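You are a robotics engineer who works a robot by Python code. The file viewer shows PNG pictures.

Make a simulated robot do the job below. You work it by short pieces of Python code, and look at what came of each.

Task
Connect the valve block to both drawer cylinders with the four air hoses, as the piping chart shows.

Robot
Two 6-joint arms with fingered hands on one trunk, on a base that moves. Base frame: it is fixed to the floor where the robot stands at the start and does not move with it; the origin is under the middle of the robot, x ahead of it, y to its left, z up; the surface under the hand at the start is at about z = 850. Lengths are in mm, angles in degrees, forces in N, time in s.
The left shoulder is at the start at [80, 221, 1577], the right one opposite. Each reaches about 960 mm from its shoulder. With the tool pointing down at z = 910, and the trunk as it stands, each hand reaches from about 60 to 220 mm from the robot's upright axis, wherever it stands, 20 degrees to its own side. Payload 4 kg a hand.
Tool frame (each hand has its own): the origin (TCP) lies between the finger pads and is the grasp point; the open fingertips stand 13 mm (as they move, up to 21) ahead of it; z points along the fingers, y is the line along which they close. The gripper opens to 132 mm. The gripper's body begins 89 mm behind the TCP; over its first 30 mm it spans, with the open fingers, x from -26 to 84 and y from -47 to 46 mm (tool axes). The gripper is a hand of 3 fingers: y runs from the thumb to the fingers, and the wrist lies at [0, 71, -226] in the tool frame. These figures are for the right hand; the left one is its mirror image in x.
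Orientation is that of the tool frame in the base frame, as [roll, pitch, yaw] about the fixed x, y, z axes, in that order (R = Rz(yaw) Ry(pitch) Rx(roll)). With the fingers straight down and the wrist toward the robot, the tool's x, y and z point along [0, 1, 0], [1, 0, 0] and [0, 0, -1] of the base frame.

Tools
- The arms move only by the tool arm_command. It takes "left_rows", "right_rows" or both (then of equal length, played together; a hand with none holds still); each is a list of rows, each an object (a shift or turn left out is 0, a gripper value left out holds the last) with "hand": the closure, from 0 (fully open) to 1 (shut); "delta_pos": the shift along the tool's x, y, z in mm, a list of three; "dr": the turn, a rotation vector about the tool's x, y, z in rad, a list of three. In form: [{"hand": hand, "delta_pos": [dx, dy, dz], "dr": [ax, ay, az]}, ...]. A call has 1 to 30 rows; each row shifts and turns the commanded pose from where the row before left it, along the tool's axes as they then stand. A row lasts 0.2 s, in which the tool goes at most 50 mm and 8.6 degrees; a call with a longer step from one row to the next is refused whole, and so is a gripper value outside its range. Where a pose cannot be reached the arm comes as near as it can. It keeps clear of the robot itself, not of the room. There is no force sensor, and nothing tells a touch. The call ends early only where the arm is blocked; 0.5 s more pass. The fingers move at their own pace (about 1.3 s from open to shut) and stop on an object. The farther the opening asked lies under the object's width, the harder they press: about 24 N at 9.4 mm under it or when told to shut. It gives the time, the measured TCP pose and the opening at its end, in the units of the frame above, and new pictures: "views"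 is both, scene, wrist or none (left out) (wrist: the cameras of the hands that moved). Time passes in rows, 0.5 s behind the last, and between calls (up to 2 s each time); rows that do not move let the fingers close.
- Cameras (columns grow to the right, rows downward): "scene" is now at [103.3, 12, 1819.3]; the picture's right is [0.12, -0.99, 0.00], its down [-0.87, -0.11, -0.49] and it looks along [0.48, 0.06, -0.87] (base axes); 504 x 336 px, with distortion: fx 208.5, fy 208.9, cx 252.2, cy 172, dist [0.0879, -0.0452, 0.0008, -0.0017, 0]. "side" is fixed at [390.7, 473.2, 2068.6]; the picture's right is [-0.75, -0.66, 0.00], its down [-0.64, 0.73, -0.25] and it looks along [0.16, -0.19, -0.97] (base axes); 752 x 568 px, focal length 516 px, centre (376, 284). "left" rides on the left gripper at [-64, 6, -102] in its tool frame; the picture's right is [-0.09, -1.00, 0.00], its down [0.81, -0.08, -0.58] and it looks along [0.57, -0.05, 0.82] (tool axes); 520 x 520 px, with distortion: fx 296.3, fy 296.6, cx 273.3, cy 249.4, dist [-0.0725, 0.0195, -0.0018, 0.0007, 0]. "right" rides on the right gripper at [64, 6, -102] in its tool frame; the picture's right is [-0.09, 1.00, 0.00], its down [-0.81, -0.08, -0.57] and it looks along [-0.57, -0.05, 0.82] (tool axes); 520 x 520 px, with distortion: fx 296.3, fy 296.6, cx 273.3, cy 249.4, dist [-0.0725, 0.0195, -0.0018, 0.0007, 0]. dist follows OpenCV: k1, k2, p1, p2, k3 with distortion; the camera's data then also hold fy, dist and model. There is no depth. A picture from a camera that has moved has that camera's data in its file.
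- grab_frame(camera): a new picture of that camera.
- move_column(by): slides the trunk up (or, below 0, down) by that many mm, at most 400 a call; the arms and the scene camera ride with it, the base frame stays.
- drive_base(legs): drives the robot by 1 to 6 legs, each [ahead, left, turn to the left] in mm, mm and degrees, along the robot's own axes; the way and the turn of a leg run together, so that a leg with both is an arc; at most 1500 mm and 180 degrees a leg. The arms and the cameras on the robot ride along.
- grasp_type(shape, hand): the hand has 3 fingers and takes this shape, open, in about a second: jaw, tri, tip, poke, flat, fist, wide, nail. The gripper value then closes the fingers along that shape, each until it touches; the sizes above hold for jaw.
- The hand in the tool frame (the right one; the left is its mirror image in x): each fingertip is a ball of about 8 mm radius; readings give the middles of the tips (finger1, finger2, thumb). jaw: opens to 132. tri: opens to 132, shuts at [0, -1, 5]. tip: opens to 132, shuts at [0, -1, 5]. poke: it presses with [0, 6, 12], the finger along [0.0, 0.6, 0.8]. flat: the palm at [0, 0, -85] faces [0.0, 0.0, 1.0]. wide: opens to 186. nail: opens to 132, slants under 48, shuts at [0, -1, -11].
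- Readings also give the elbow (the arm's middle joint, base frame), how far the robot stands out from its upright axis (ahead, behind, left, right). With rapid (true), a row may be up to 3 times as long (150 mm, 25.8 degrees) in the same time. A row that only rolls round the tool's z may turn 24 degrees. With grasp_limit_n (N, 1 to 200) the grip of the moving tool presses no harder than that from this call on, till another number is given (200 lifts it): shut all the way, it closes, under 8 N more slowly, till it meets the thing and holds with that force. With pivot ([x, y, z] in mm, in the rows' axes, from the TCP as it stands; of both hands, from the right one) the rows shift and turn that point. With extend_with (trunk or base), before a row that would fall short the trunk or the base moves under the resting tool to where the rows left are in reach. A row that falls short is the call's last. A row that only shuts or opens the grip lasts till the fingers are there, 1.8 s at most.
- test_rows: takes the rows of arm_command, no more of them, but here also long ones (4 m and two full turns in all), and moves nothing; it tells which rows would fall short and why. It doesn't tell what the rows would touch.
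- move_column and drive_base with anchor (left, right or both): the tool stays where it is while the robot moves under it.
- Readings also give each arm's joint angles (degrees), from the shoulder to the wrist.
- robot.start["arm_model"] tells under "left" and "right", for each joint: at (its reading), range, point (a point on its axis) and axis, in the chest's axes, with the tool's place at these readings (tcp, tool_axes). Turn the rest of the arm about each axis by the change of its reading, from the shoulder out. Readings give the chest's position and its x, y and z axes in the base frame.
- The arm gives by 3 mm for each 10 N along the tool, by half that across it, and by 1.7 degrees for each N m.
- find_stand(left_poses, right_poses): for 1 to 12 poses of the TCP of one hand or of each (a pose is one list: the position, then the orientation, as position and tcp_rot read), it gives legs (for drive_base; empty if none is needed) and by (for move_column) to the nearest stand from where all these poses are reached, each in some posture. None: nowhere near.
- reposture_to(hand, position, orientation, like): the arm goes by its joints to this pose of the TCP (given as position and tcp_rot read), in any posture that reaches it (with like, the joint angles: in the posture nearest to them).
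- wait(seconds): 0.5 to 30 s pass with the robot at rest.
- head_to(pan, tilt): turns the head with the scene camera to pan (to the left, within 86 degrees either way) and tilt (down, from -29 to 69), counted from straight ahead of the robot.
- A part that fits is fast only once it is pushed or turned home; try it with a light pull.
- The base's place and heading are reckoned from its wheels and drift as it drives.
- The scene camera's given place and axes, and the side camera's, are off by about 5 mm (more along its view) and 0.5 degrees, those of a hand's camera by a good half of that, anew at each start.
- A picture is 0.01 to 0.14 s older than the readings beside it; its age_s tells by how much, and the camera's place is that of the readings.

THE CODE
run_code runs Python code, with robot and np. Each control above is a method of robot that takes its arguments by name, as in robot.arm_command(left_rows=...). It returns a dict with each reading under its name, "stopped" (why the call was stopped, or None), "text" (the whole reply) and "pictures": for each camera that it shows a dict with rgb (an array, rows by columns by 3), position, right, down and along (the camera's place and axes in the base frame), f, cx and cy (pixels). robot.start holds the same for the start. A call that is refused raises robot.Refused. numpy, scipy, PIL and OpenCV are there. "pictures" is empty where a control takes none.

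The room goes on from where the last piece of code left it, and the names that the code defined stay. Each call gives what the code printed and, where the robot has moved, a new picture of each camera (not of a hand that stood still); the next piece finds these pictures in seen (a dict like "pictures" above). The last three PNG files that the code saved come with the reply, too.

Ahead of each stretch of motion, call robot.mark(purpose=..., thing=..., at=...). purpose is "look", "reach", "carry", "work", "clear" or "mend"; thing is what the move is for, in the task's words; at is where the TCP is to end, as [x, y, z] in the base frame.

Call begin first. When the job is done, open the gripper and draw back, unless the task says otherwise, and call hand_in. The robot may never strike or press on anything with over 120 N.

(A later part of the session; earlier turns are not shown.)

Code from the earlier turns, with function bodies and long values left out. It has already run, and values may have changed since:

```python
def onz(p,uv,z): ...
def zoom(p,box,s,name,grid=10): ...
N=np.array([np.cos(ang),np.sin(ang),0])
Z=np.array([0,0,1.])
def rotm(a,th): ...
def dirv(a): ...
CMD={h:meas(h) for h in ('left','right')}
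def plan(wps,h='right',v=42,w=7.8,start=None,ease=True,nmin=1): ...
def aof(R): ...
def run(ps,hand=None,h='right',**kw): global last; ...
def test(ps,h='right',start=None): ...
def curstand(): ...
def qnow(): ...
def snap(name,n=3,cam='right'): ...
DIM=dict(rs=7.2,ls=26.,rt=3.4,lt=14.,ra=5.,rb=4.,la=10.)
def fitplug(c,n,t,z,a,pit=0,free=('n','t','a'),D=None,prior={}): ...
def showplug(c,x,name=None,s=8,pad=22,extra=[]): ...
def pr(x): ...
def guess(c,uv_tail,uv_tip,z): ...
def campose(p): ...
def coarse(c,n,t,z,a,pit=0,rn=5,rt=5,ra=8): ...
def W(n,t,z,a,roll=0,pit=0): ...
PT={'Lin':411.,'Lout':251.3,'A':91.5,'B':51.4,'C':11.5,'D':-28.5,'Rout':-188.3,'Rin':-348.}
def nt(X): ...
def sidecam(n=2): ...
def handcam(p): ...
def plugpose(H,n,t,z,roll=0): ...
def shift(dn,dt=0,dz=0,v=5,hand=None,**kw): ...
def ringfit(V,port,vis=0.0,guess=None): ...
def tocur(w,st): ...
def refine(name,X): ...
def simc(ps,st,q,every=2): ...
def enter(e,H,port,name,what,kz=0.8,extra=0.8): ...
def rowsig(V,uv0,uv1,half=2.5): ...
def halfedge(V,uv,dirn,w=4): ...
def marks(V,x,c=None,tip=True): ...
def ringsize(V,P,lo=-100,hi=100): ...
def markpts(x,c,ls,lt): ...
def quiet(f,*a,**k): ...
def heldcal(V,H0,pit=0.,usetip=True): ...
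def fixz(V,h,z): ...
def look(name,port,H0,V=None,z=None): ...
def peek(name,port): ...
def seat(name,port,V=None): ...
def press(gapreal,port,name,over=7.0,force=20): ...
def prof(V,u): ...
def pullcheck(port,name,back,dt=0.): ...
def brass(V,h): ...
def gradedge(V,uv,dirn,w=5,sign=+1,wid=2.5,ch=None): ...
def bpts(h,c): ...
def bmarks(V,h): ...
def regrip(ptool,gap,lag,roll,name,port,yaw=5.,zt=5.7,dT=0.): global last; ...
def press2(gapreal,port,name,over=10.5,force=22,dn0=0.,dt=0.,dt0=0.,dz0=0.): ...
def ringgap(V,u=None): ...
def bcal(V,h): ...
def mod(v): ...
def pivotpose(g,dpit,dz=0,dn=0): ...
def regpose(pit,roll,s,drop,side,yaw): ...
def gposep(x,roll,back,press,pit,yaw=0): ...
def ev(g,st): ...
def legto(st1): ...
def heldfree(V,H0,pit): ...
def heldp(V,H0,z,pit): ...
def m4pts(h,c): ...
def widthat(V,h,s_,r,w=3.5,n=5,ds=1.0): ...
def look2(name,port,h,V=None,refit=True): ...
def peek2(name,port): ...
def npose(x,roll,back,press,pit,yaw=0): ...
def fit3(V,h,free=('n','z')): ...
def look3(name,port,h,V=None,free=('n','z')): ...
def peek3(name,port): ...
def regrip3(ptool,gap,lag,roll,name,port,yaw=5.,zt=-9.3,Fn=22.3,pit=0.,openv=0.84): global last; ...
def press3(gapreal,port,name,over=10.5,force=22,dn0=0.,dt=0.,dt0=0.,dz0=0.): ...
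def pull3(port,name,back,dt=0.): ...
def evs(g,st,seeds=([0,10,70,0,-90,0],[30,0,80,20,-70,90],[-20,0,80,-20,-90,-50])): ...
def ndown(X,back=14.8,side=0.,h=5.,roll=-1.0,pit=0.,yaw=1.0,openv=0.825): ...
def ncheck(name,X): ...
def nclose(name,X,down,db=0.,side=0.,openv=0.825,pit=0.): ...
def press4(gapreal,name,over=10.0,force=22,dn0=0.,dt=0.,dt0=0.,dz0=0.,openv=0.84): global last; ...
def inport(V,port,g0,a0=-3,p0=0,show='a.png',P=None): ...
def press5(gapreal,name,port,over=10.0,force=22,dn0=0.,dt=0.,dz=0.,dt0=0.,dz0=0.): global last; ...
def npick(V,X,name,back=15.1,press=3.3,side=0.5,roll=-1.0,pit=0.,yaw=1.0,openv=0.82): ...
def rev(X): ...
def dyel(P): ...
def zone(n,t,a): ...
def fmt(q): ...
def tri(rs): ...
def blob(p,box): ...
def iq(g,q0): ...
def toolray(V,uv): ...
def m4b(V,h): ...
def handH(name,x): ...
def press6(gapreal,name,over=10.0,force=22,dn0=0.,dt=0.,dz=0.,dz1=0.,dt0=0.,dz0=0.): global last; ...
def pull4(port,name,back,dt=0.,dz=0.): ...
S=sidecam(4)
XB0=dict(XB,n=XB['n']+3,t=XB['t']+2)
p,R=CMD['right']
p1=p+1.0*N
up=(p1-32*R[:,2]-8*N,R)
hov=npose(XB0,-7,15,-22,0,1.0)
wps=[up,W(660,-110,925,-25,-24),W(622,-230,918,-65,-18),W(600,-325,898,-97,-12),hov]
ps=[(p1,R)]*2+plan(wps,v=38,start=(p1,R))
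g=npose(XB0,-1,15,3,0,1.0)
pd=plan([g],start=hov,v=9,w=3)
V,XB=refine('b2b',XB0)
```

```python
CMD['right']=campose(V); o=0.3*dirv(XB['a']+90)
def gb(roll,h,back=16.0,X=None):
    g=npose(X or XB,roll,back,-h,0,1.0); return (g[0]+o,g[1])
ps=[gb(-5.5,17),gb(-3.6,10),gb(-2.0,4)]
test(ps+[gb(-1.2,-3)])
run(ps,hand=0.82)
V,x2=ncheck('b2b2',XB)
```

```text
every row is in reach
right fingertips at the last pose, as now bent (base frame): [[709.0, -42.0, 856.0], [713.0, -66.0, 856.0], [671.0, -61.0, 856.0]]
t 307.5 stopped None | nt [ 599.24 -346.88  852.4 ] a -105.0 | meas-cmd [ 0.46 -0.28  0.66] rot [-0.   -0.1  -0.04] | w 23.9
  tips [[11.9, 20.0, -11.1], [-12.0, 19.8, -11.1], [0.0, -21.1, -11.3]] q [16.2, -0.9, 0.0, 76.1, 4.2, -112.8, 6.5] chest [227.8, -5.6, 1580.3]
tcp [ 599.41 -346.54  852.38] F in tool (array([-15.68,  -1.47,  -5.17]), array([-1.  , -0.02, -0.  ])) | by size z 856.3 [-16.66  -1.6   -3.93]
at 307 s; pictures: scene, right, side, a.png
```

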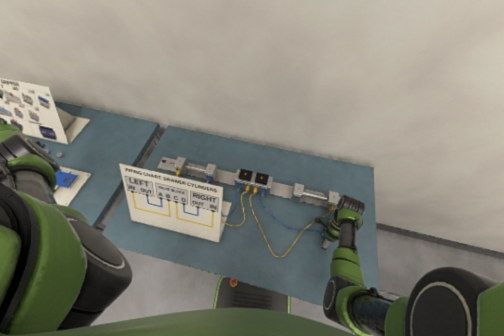

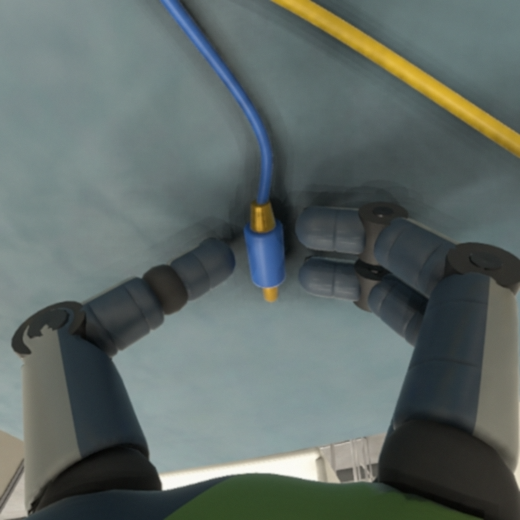

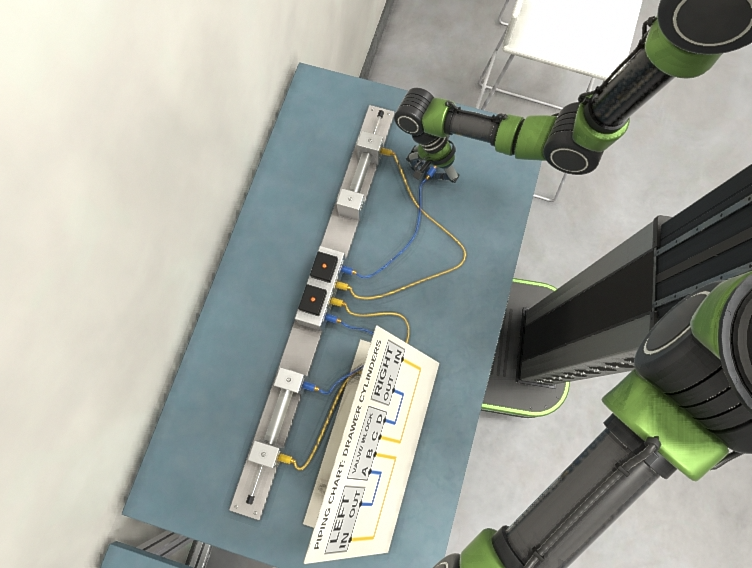

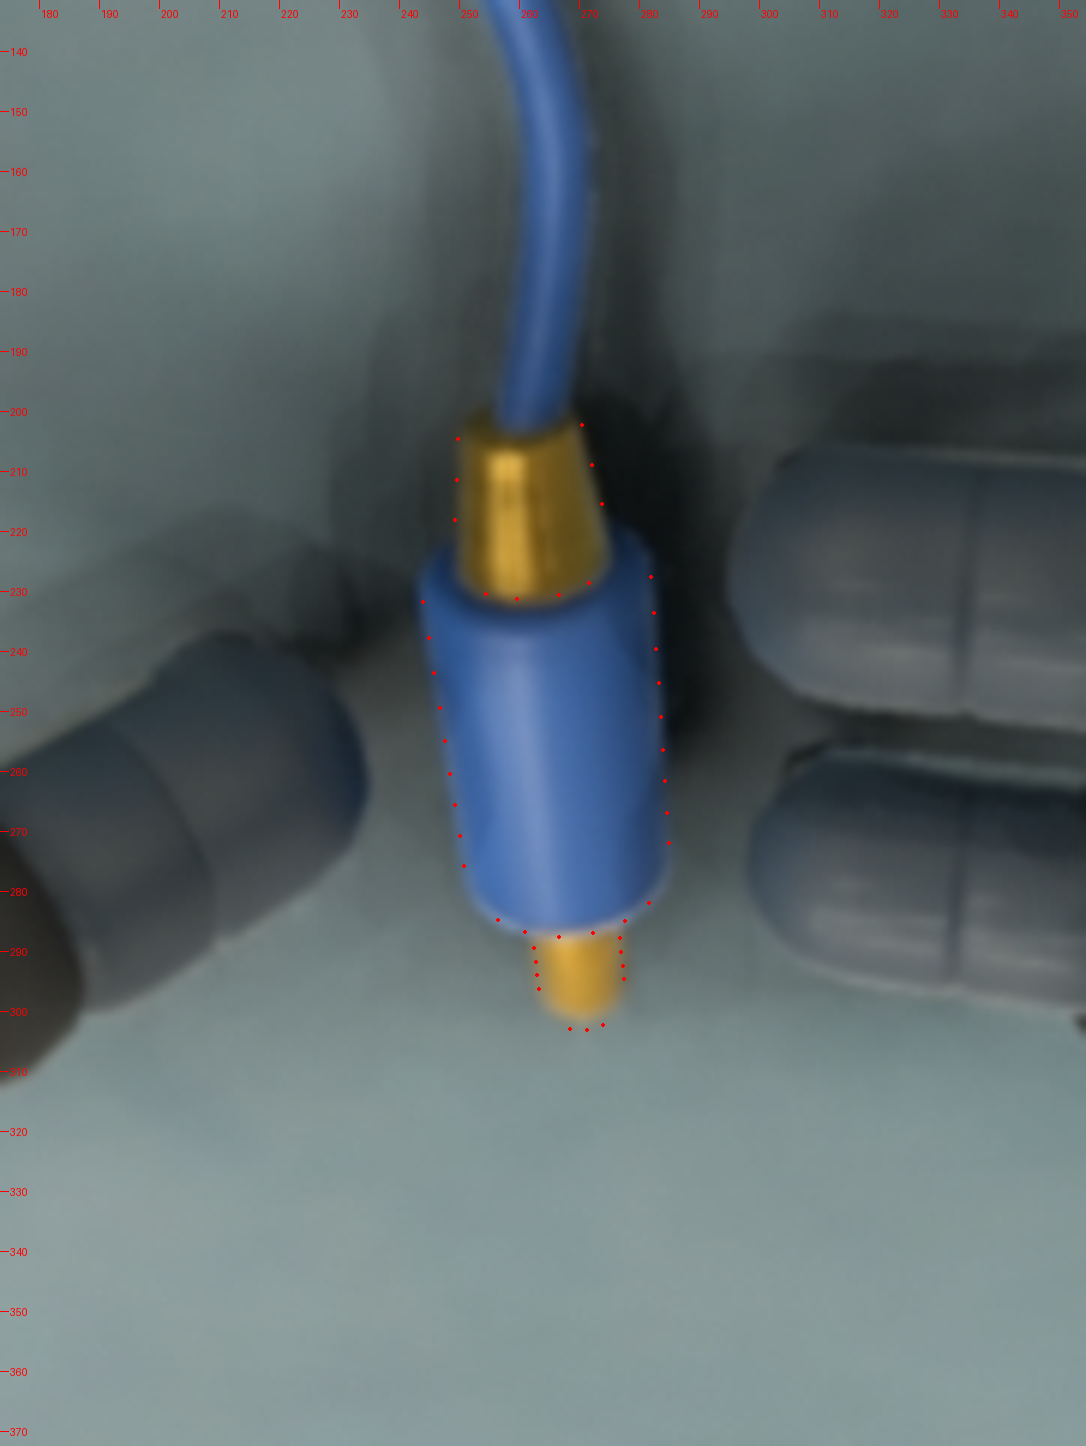

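```python
g1=gb(-1.6,0.3); g2=gb(-1.2,-3.4)
run([g1,g2,g2],hand=0.82)
run([g2],hand=1.0,grasp_limit_n=5)
V=snap('b2bc',4); H=fit3(V,dict(DIM,n=16,t=-1,z=9.5,a=-0.5,pit=0)); showplug(handcam(V),H,'a.png',6,40)
Hp=fit3(V,dict(H,z=9.8),free=('n','pit')); print(nt(campose(V)[0]))
```

```text
t 308.3 stopped None | nt [ 600.55 -345.51  848.  ] a -104.9 | meas-cmd [1.93 1.05 3.92] rot [ 0.1   0.   -0.13] | w 24.8
  tips [[11.9, 20.0, -11.1], [-12.0, 19.8, -11.1], [0.1, -20.0, -13.6]] q [16.3, 0.4, 0.0, 73.4, 4.3, -112.5, 6.3] chest [225.7, -5.5, 1581.4]
t 309.5 stopped None | nt [ 599.81 -346.37  846.  ] a -104.9 | meas-cmd [1.18 0.19 1.92] rot [ 0.1   0.   -0.13] | w 14.7
  tips [[12.0, 13.1, -10.3], [-11.8, 13.2, -11.0], [0.0, -15.6, -13.3]] q [16.3, 0.4, 0.0, 73.3, 4.3, -112.4, 6.3] chest [226.1, -4.8, 1580.9]
{'n': 18.24, 't': -2.25, 'z': 7.96, 'a': -0.72, 'pit': 0.0} marks [215.18 241.79 297.5  310.67] res [ 0.33 -0.39 -0.47  0.57]
{'n': 16.4, 't': -2.05, 'z': 9.8, 'a': -0.89, 'pit': -1.93} marks [215.21 241.81 297.5  310.67] res [ 0.16 -0.11 -0.18  0.11]
[ 601.38 -346.99  845.8 ]
at 310 s; pictures: scene, right, side, a.png
```

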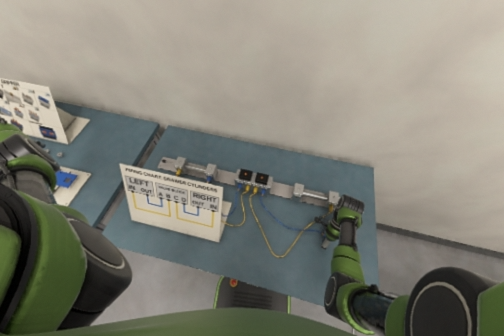

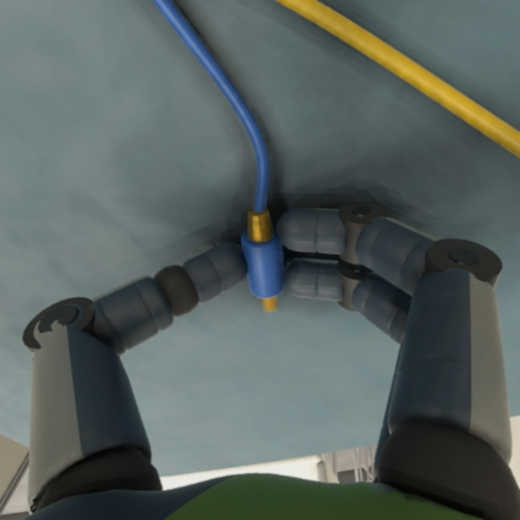

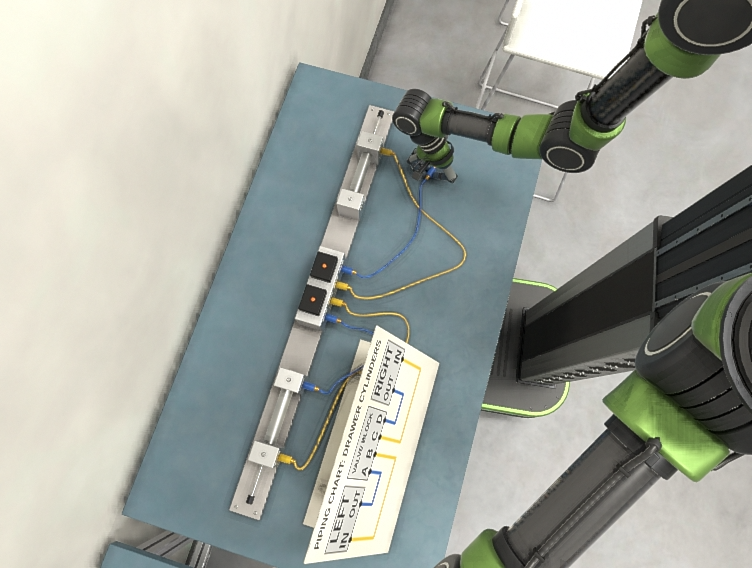

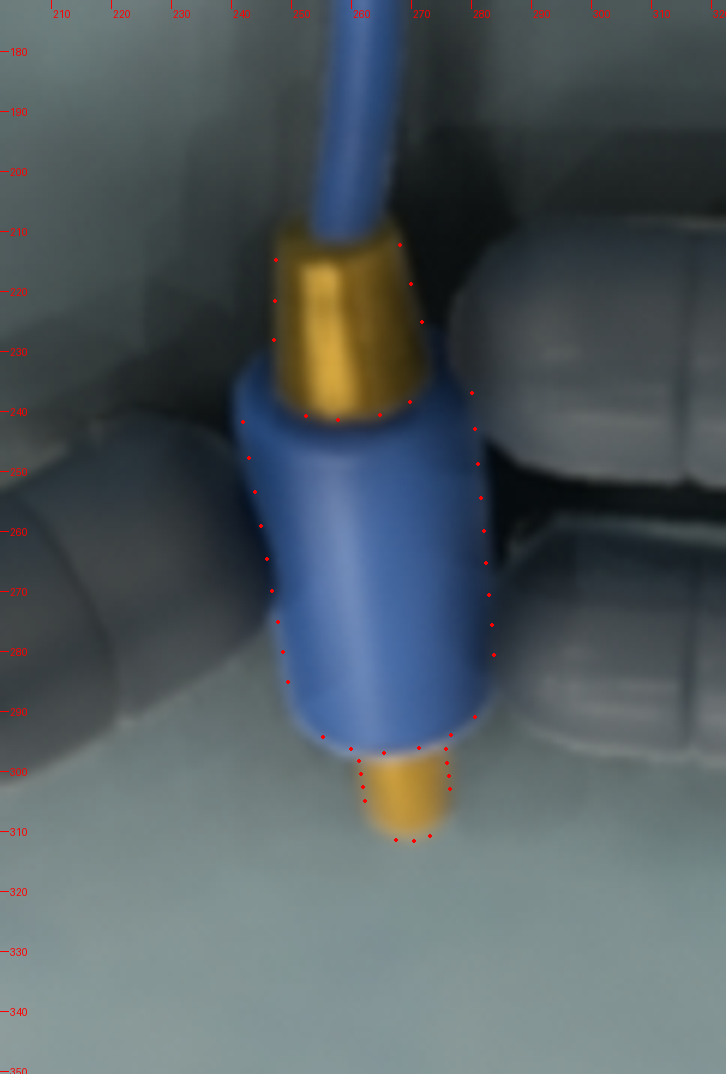

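```python
H=dict(Hp)
p0,R0=campose(V); CMD['right']=(p0-2*Z,R0)
goal=plugpose(H,708,PT['Rout'],899,-3); print(nt(goal[0]),aof(goal[1]),ev(goal,curstand()))
wps=[W(600,-346,876,-104,-8),W(608,-305,899,-78,-14),W(640,-228,896,-32,-10),(goal[0]-9*N+1*Z,goal[1]),goal]
s0=(p0+3*Z,rotm(dirv(-105),np.radians(0.6))@R0)
ps=[s0]+plan(wps,v=32,start=s0)
for p,R in ps: print(nt(p),'%.1f'%aof(R),'tip',nt(p+R@np.array([-30,-2,-9])))
test(ps); q=simc(ps,curstand(),qnow(),every=2)
```

```text
[ 691.91 -185.96  888.76] 0.7860063682585087 (np.float64(200.1306894149344), array([-18.25,   7.76,  72.83, -34.1 , -95.72, -63.22]))
[ 601.38 -346.99  848.8 ] -104.8 tip [ 591.54 -375.42  857.74]
[ 600.73 -346.59  864.59] -104.4 tip [ 590.62 -374.97  873.39]
[ 599.53 -343.37  882.69] -99.7 tip [ 591.13 -372.4   891.17]
[ 600.92 -332.27  891.83] -92.2 tip [ 596.13 -362.16  900.12]
[ 604.25 -317.33  897.37] -84.7 tip [ 603.15 -347.6   905.58]
[ 608.48 -303.68  899.  ] -77.2 tip [ 611.14 -333.84  907.27]
[ 613.12 -291.31  898.86] -69.5 tip [ 619.87 -320.78  907.28]
[ 618.18 -278.36  898.51] -61.8 tip [ 628.89 -306.6   907.05]
[ 623.57 -265.13  898.01] -54.1 tip [ 638.03 -291.62  906.61]
[ 629.19 -251.89  897.38] -46.4 tip [ 647.14 -276.15  906.  ]
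[ 634.93 -238.93  896.66] -38.7 tip [ 656.04 -260.51  905.25]
[ 640.71 -226.54  895.91] -31.1 tip [ 664.57 -245.03  904.49]
[ 647.43 -215.19  894.99] -23.6 tip [ 673.49 -230.14  904.08]
[ 655.96 -205.    893.79] -16.0 tip [ 683.73 -216.13  903.26]
[ 666.6  -195.85  892.23] -8.4 tip [ 695.58 -202.96  901.98]
[ 679.7  -187.64  890.26] -0.9 tip [ 709.33 -190.61  900.15]
[ 691.91 -185.96  888.76] 0.8 tip [ 721.62 -188.02  898.67]
every row is in reach
right fingertips at the last pose, as now bent (base frame): [[688.0, 132.0, 901.0], [710.0, 143.0, 901.0], [712.0, 111.0, 903.0]]
0 [ 601. -347.  849.] [  16.    0.   74.    4. -113.    7.] err 0.1 clear 384
2 [ 600. -343.  883.] [  15.   -6.   89.    2. -113.    3.] err 0.0 clear 369
4 [ 604. -317.  897.] [   9.   -9.   94.   -3. -113.   -7.] err 0.0 clear 343
6 [ 613. -291.  899.] [   3.   -8.   93.   -8. -111.  -17.] err 0.0 clear 324
8 [ 624. -265.  898.] [  -2.   -5.   90.  -13. -110.  -28.] err 0.0 clear 309
10 [ 635. -239.  897.] [  -8.   -2.   87.  -18. -108.  -38.] err 0.0 clear 280
12 [ 647. -215.  895.] [ -13.    0.   83.  -24. -105.  -48.] err 0.0 clear 245
14 [ 667. -196.  892.] [ -17.    4.   79.  -30. -101.  -57.] err 0.0 clear 212
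16 [ 692. -186.  889.] [-18.   8.  73. -34. -96. -63.] err 0.0 clear 200
min clear 200
at 310 s; pictures: scene, side
```

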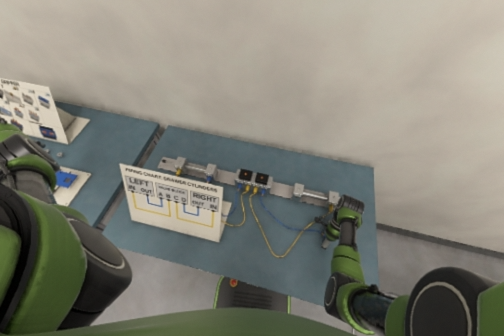

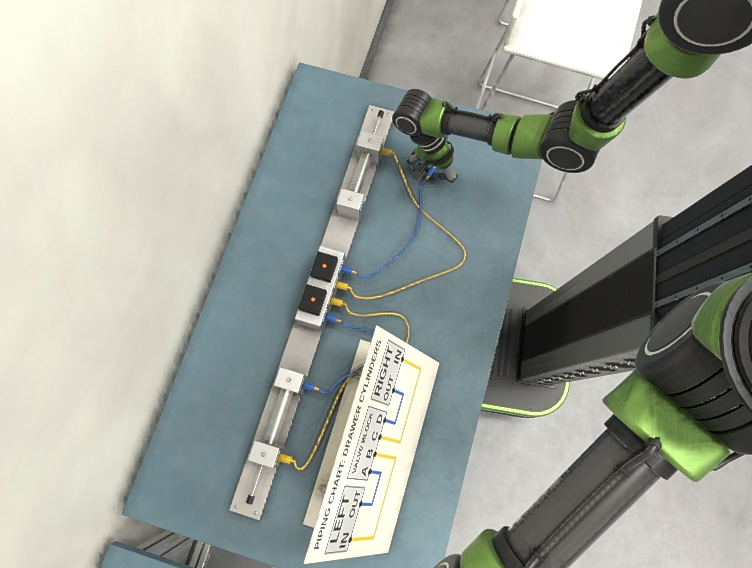

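```python
robot.mark(purpose='carry',thing='blue hose plug to port RIGHT OUT',at=[float(v) for v in goal[0]])
run(ps,grasp_limit_n=12)
V,H1,e=look3('o1','Rout',H)
V,H2,e2=look3('o1','Rout',dict(H,z=11),V=V,free=('n','pit'))
zoom(V,(220,200,320,340),7,'b.png')
```

```text
t 313.4 stopped None | nt [ 691.42 -188.29  888.8 ] a 0.7 | meas-cmd [-0.49 -2.33  0.04] rot [-0.11 -0.03  0.1 ] | w 12.7
  tips [[12.1, 12.0, -10.8], [-11.7, 11.4, -11.4], [-0.1, -14.8, -13.7]] q [-18.4, 6.7, 0.0, 73.8, -33.9, -95.5, -62.8] chest [227.4, -3.6, 1580.6]
{'n': 15.67, 't': -2.1, 'z': 10.92, 'a': -1.57, 'pit': -1.93} marks [214.87 241.87 298.15 311.4 ] res [ 0.11 -0.14 -0.11  0.16]
port [ 733.5  -188.99  899.8 ] in tool [-42.08  -1.85  -8.88] ring px [273.23 323.76] sd 0.031 dir deg [-0.71 -0.1 ] tip-hole [-12.77  -0.87   1.13]
{'n': 15.57, 't': -2.06, 'z': 11.0, 'a': -1.52, 'pit': -2.1} marks [214.86 241.87 298.14 311.38] res [ 0.14 -0.11 -0.13  0.08]
port [ 733.5  -188.99  899.8 ] in tool [-42.08  -1.85  -8.88] ring px [273.23 323.76] sd 0.031 dir deg [-0.66 -0.27] tip-hole [-12.88  -0.82   1.16]
at 313 s; pictures: scene, right, side, a.png, b.png
```

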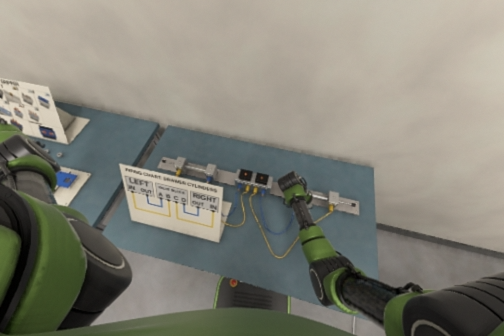

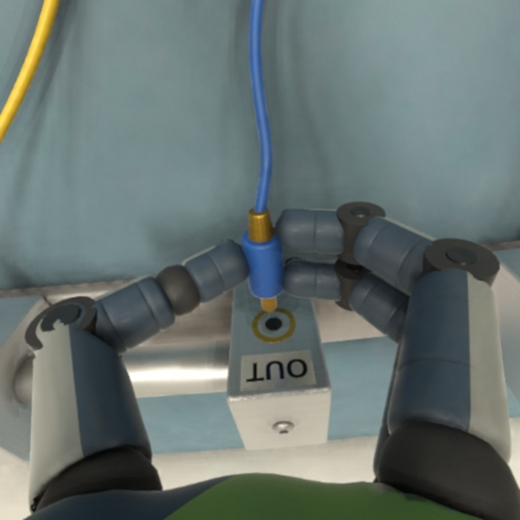

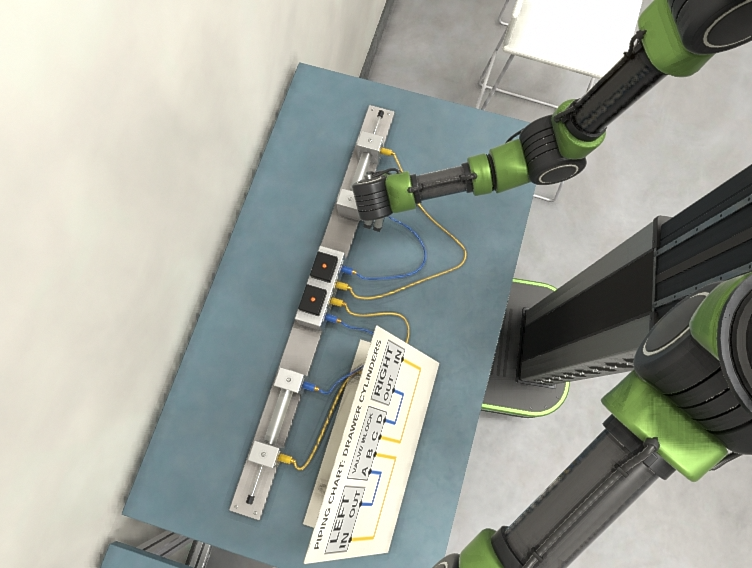

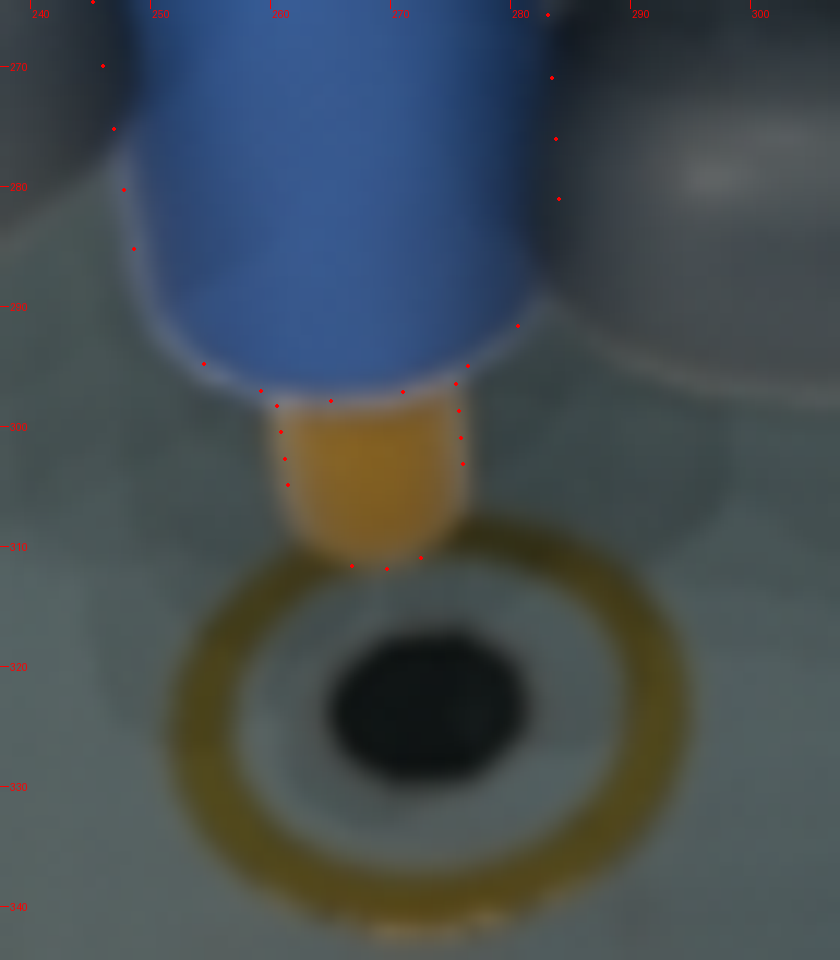

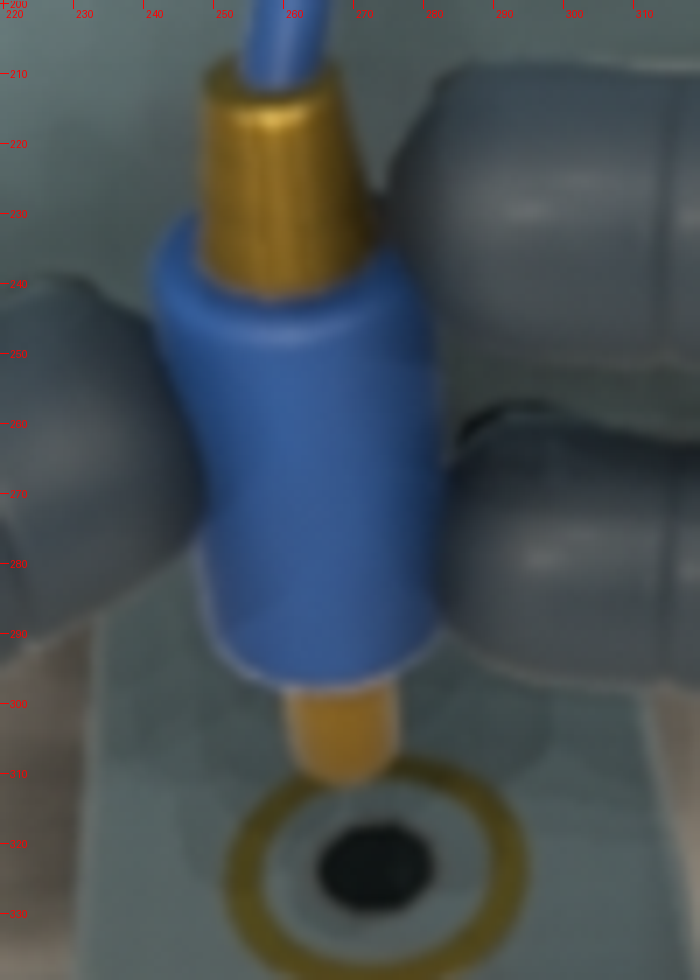

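```python
H=dict(H2,z=11.4,pit=-2.5)
shift(10.0,0.8,-1.3)
V,H3,e=look3('o2','Rout',H,free=('n','pit'))
```

```text
t 314.6 stopped None | nt [ 701.61 -185.72  887.6 ] a 0.6 | meas-cmd [-0.3  -0.55  0.14] rot [-0.11 -0.14  0.19] | w 12.7
  tips [[12.1, 12.0, -10.8], [-11.7, 11.4, -11.4], [-0.1, -14.8, -13.7]] q [-17.9, 8.4, 0.0, 71.5, -33.9, -94.6, -62.7] chest [227.1, -3.9, 1580.6]
{'n': 15.15, 't': -1.9, 'z': 11.4, 'a': -1.45, 'pit': -2.57} marks [214.87 241.89 298.21 311.19] res [ 0.11 -0.06 -0.18  0.1 ]
port [ 732.44 -188.86  898.66] in tool [-32.22  -2.36 -10.83] ring px [270.05 312.71] sd 0.017 dir deg [-0.75 -0.58] tip-hole [-3.4   0.08 -0.16]
at 315 s; pictures: scene, right, side, a.png
```

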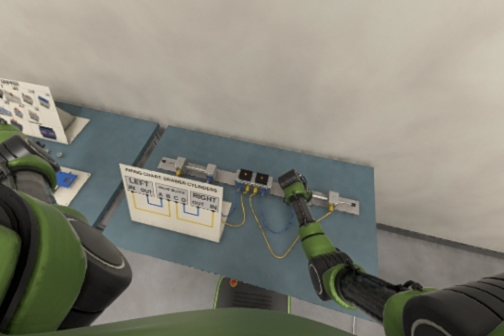

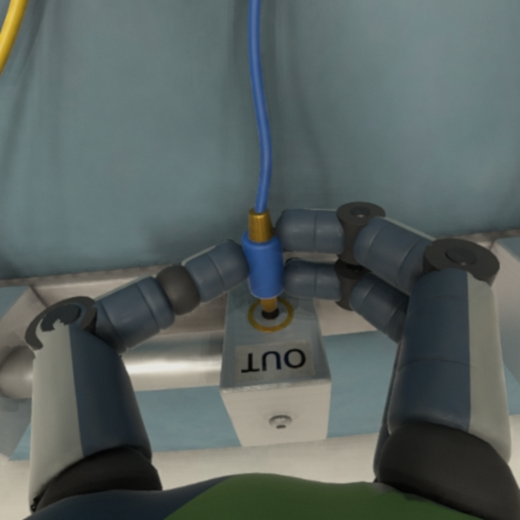

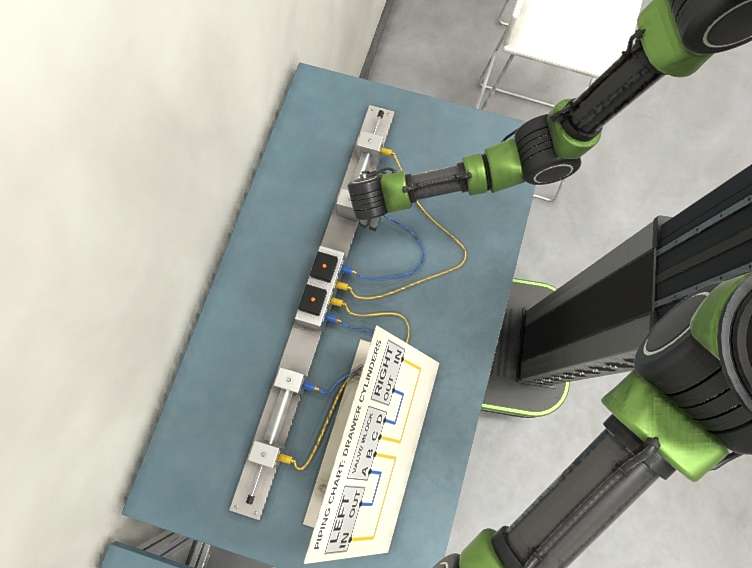

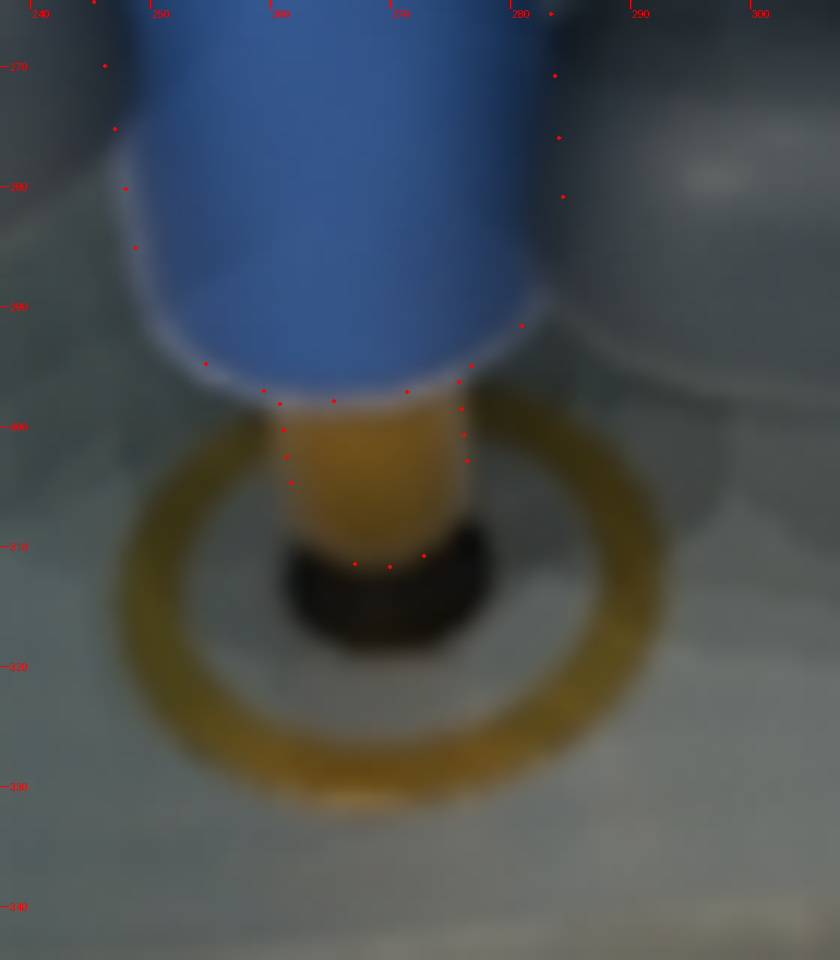

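```python
H=H3
robot.mark(purpose='work',thing='blue hose plug into port RIGHT OUT',at=[float(v) for v in CMD['right'][0]+10*N])
shift(7.0,0.1,0.2,v=3.5)
V=peek3('o3','Rout')
```

```text
t 315.5 stopped None | nt [ 706.55 -186.73  887.8 ] a 0.6 | meas-cmd [-2.36 -1.67  0.14] rot [-0.11 -0.14  0.19] | w 12.6
  tips [[12.1, 12.0, -10.8], [-11.7, 11.4, -11.4], [-0.1, -14.8, -13.7]] q [-17.6, 9.3, 0.0, 70.2, -34.0, -94.2, -62.9] chest [228.1, -3.6, 1580.4]
port in tool [-26.62  -2.46 -10.66] ring px [268.53 303.73] marks [258.5 213.5 261.7 240.7 268.5 298.7 269.7 309. ]
at 316 s; pictures: scene, right, side, a.png
```

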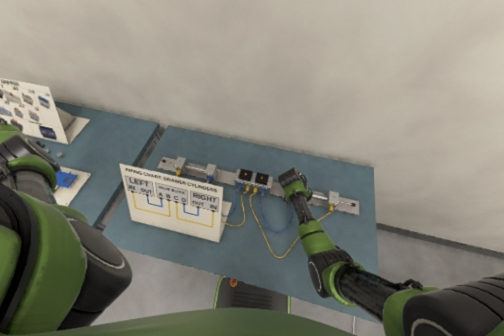

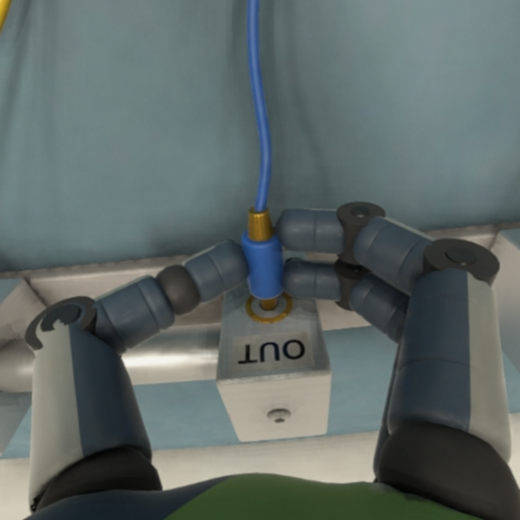

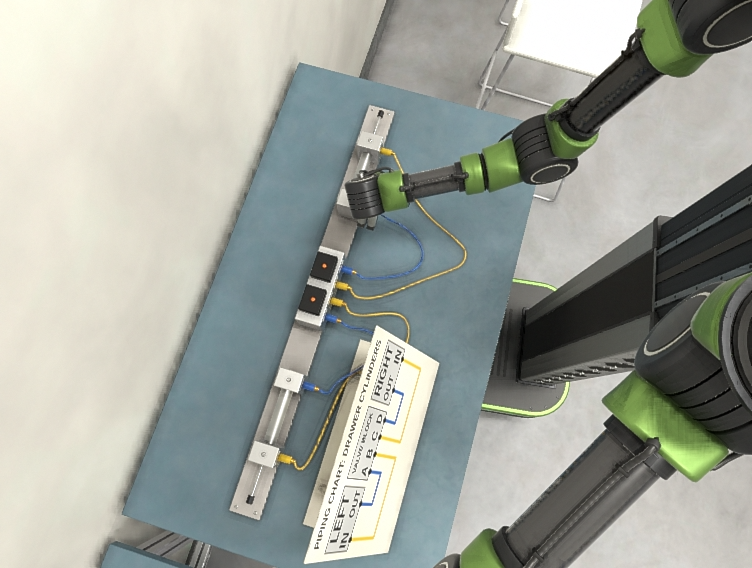

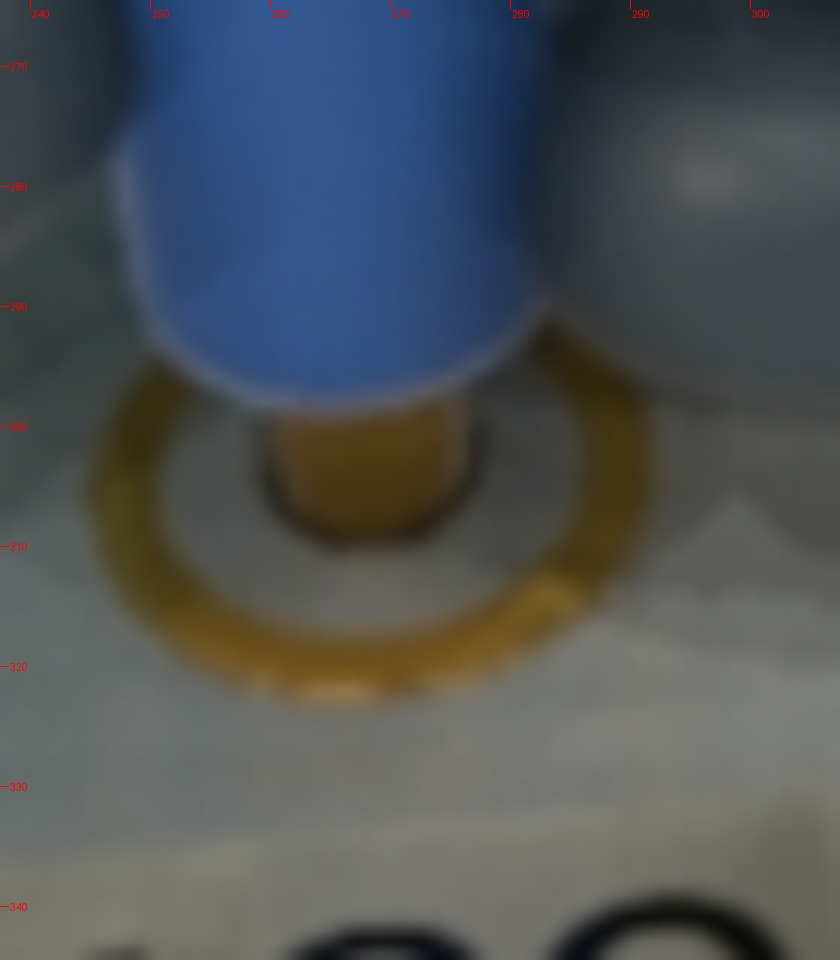

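```python
shift(7.2,0.0,0.6,v=2.5)
V=peek3('o4','Rout')
h,d=inport(V,'Rout',6.0,-2,0,show='b.png')
```

```text
t 316.5 stopped None | nt [ 713.05 -187.27  887.8 ] a 0.6 | meas-cmd [-3.06 -2.21 -0.46] rot [-0.11  0.06  0.2 ] | w 12.6
  tips [[12.1, 12.0, -10.8], [-11.7, 11.4, -11.4], [-0.1, -14.8, -13.7]] q [-17.3, 10.3, 0.0, 69.0, -34.1, -93.9, -63.0] chest [227.6, -3.8, 1580.3]
port in tool [-21.49  -2.4  -10.52] ring px [267.42 295.08] marks [258.4 212.4 261.6 239.6 268.4 297.7 270.3 313.7]
port in tool [-21.35  -2.37 -10.65] sd 0.14 gap 5.0 {'n': 16.3, 't': -2.2, 'z': 10.5, 'a': -1.5, 'pit': 1.5} tilt vs port (T,Z) deg [-1.   3.3] res [ 0.13 -0.11 -0.02]
at 317 s; pictures: scene, right, side, a.png, b.png
```

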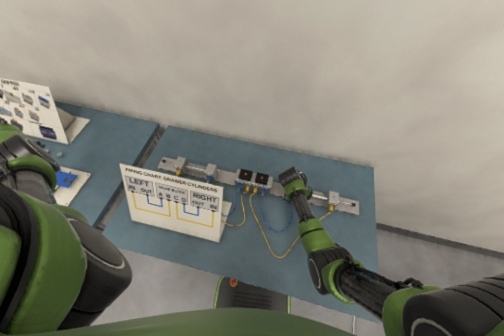

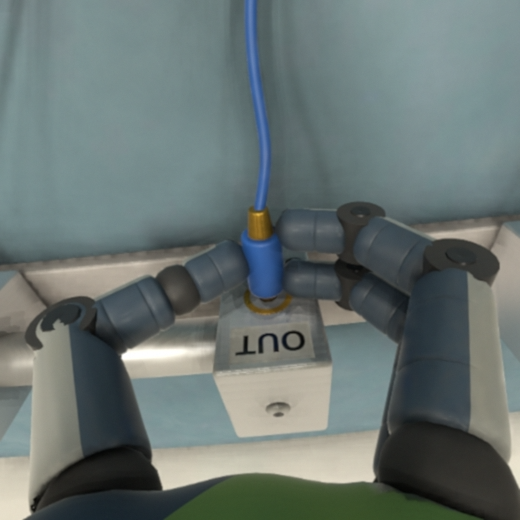

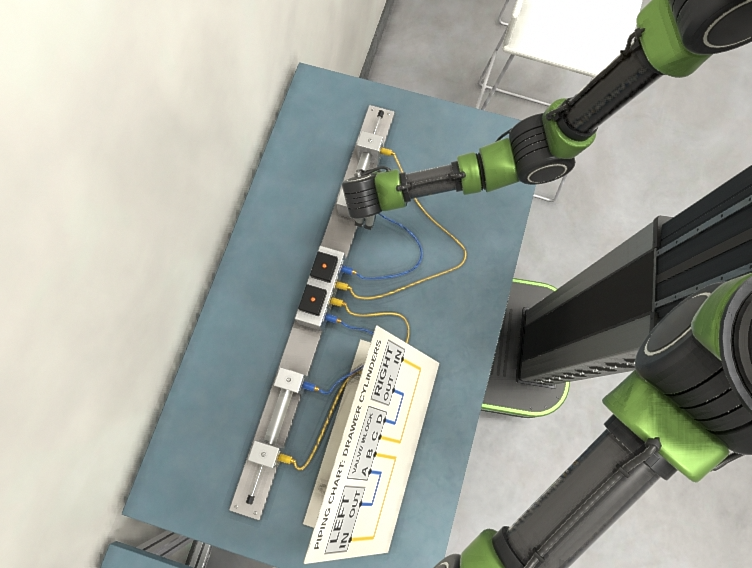

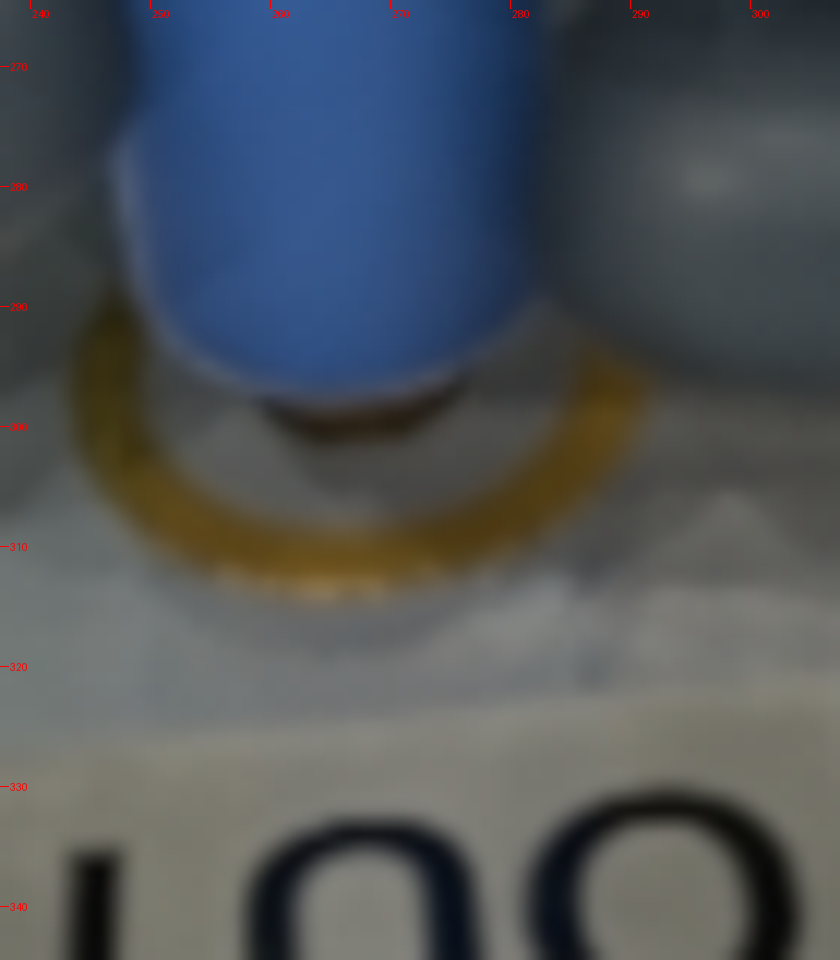

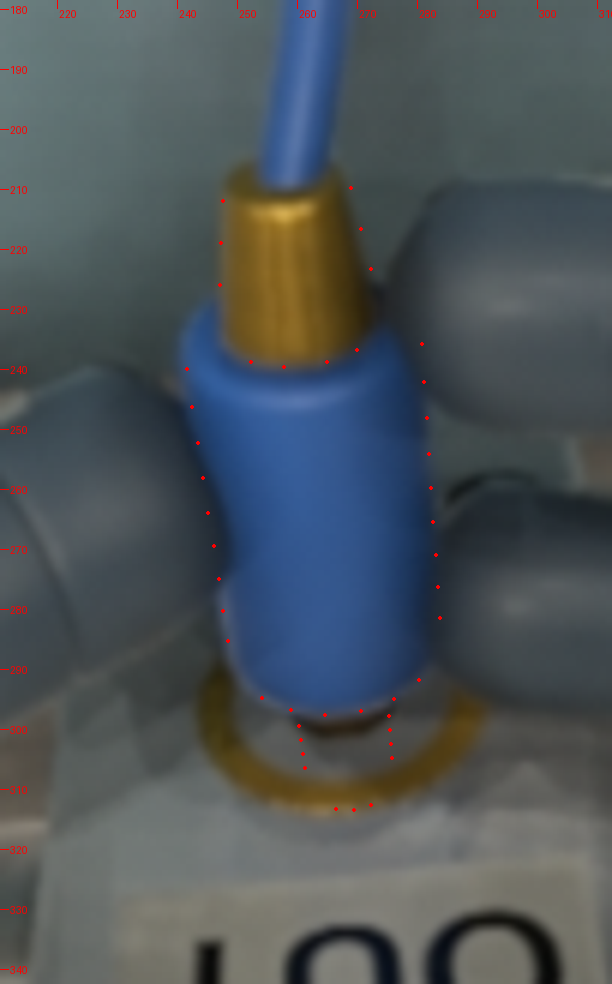

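```python
robot.mark(purpose='work',thing='press the blue hose plug home in port RIGHT OUT',at=[float(v) for v in CMD['right'][0]-5*N])
V,pt=regrip3((-21.4,-2.0,-10.5),5.2,2.5,-3,'o5','Rout',yaw=4.5,zt=-10,Fn=22)
h,d=inport(V,'Rout',5.2,-4.5,0,show='b.png')
```

```text
clear (np.float64(207.02135561562136), array([-17.15,  10.56,  69.45, -34.61, -93.82, -67.81]))
t 318.6 stopped None | nt [ 708.02 -186.66  889.4 ] a 3.9 | meas-cmd [ 0.68 -0.66 -0.03] rot [ 0.29 -0.19  0.6 ] | w 18.3
  tips [[12.6, 15.8, -11.3], [-11.8, 15.3, -10.7], [-0.4, -17.0, -13.9]] q [-17.5, 9.8, 0.0, 69.8, -34.7, -93.6, -66.7] chest [228.6, -3.4, 1580.3]
port in tool [-25.53  -3.73  -9.99] sd 0.03 ring px [265.44 301.09]
port in tool [-25.53  -3.73  -9.99] sd 0.03 gap 5.1 {'n': 20.5, 't': -3.3, 'z': 9.8, 'a': -5.1, 'pit': 2.3} tilt vs port (T,Z) deg [-1.1  2.6] res [ 0.25 -0.25 -0.01]
at 319 s; pictures: scene, right, side, a.png, b.png
```

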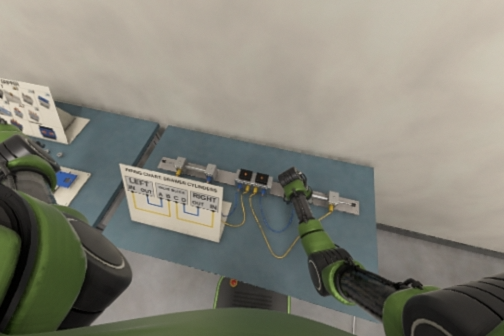

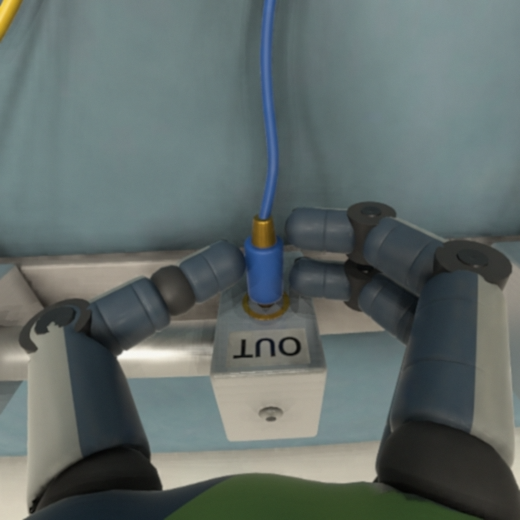

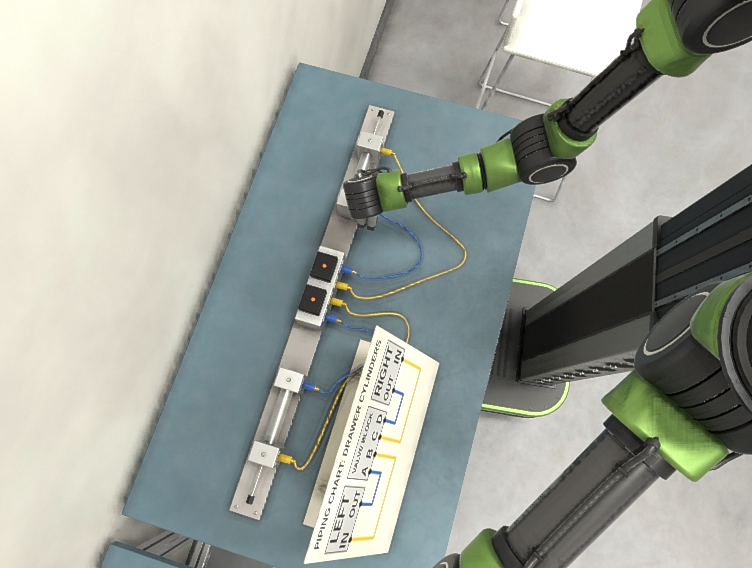

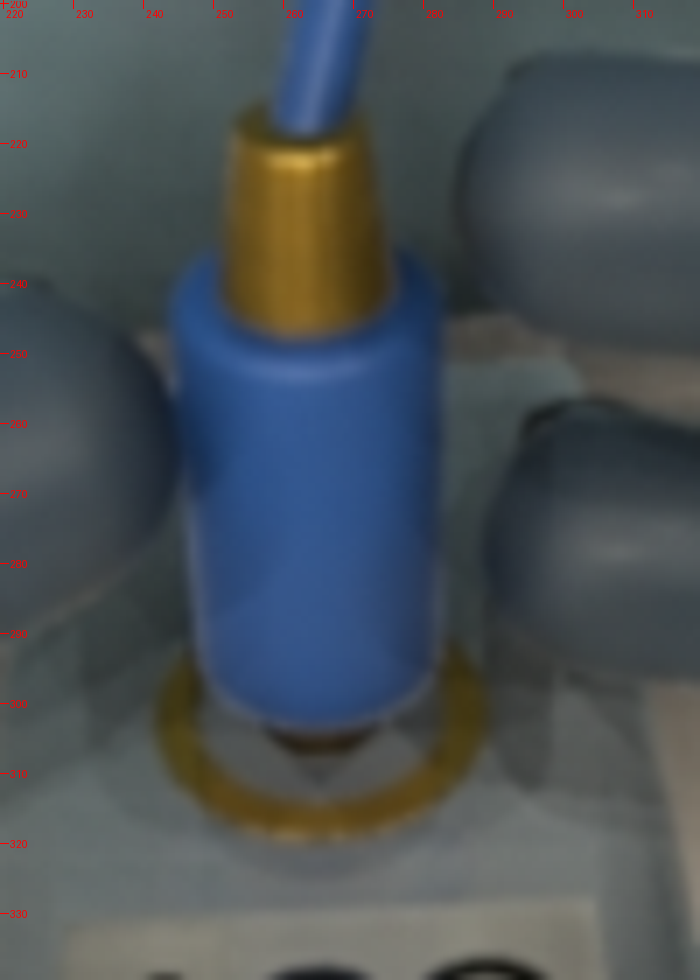

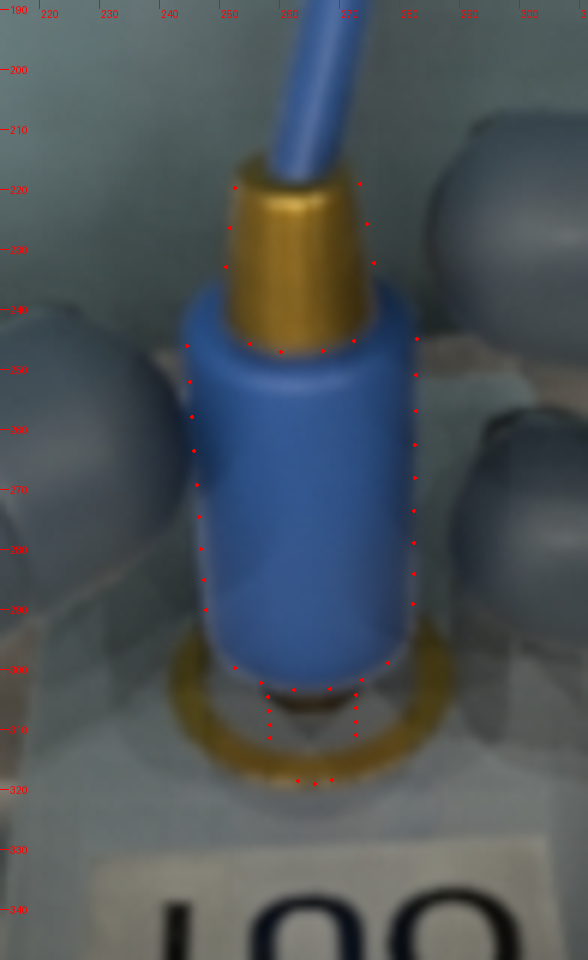

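```python
V=press6(5.1,'o6',over=11.5,dn0=-2.4,dt=1.4,dz=2.0,dz1=0.7,dt0=-0.7)
tp,tR=campose(V); P,sd_=ringsize(V,ringfit(V,'Rout'),-80,80); print('port in tool',tR.T@(P-tp),sd_)
```

```text
t 320.9 stopped None | nt [ 710.69 -187.81  889.4 ] a 4.2 | meas-cmd [-10.85  -2.51  -2.03] rot [0.39 0.12 0.31] | w 9.6
  tips [[12.6, 10.6, -11.4], [-12.2, 12.1, -10.7], [-0.1, -12.9, -13.9]] q [-17.0, 11.2, 0.0, 67.7, -34.7, -93.1, -67.1] chest [225.3, -7.3, 1580.3]
port in tool [-20.74  -2.02 -10.25] 0.03277295496376022
at 321 s; pictures: scene, right, side, a.png, b.png
```

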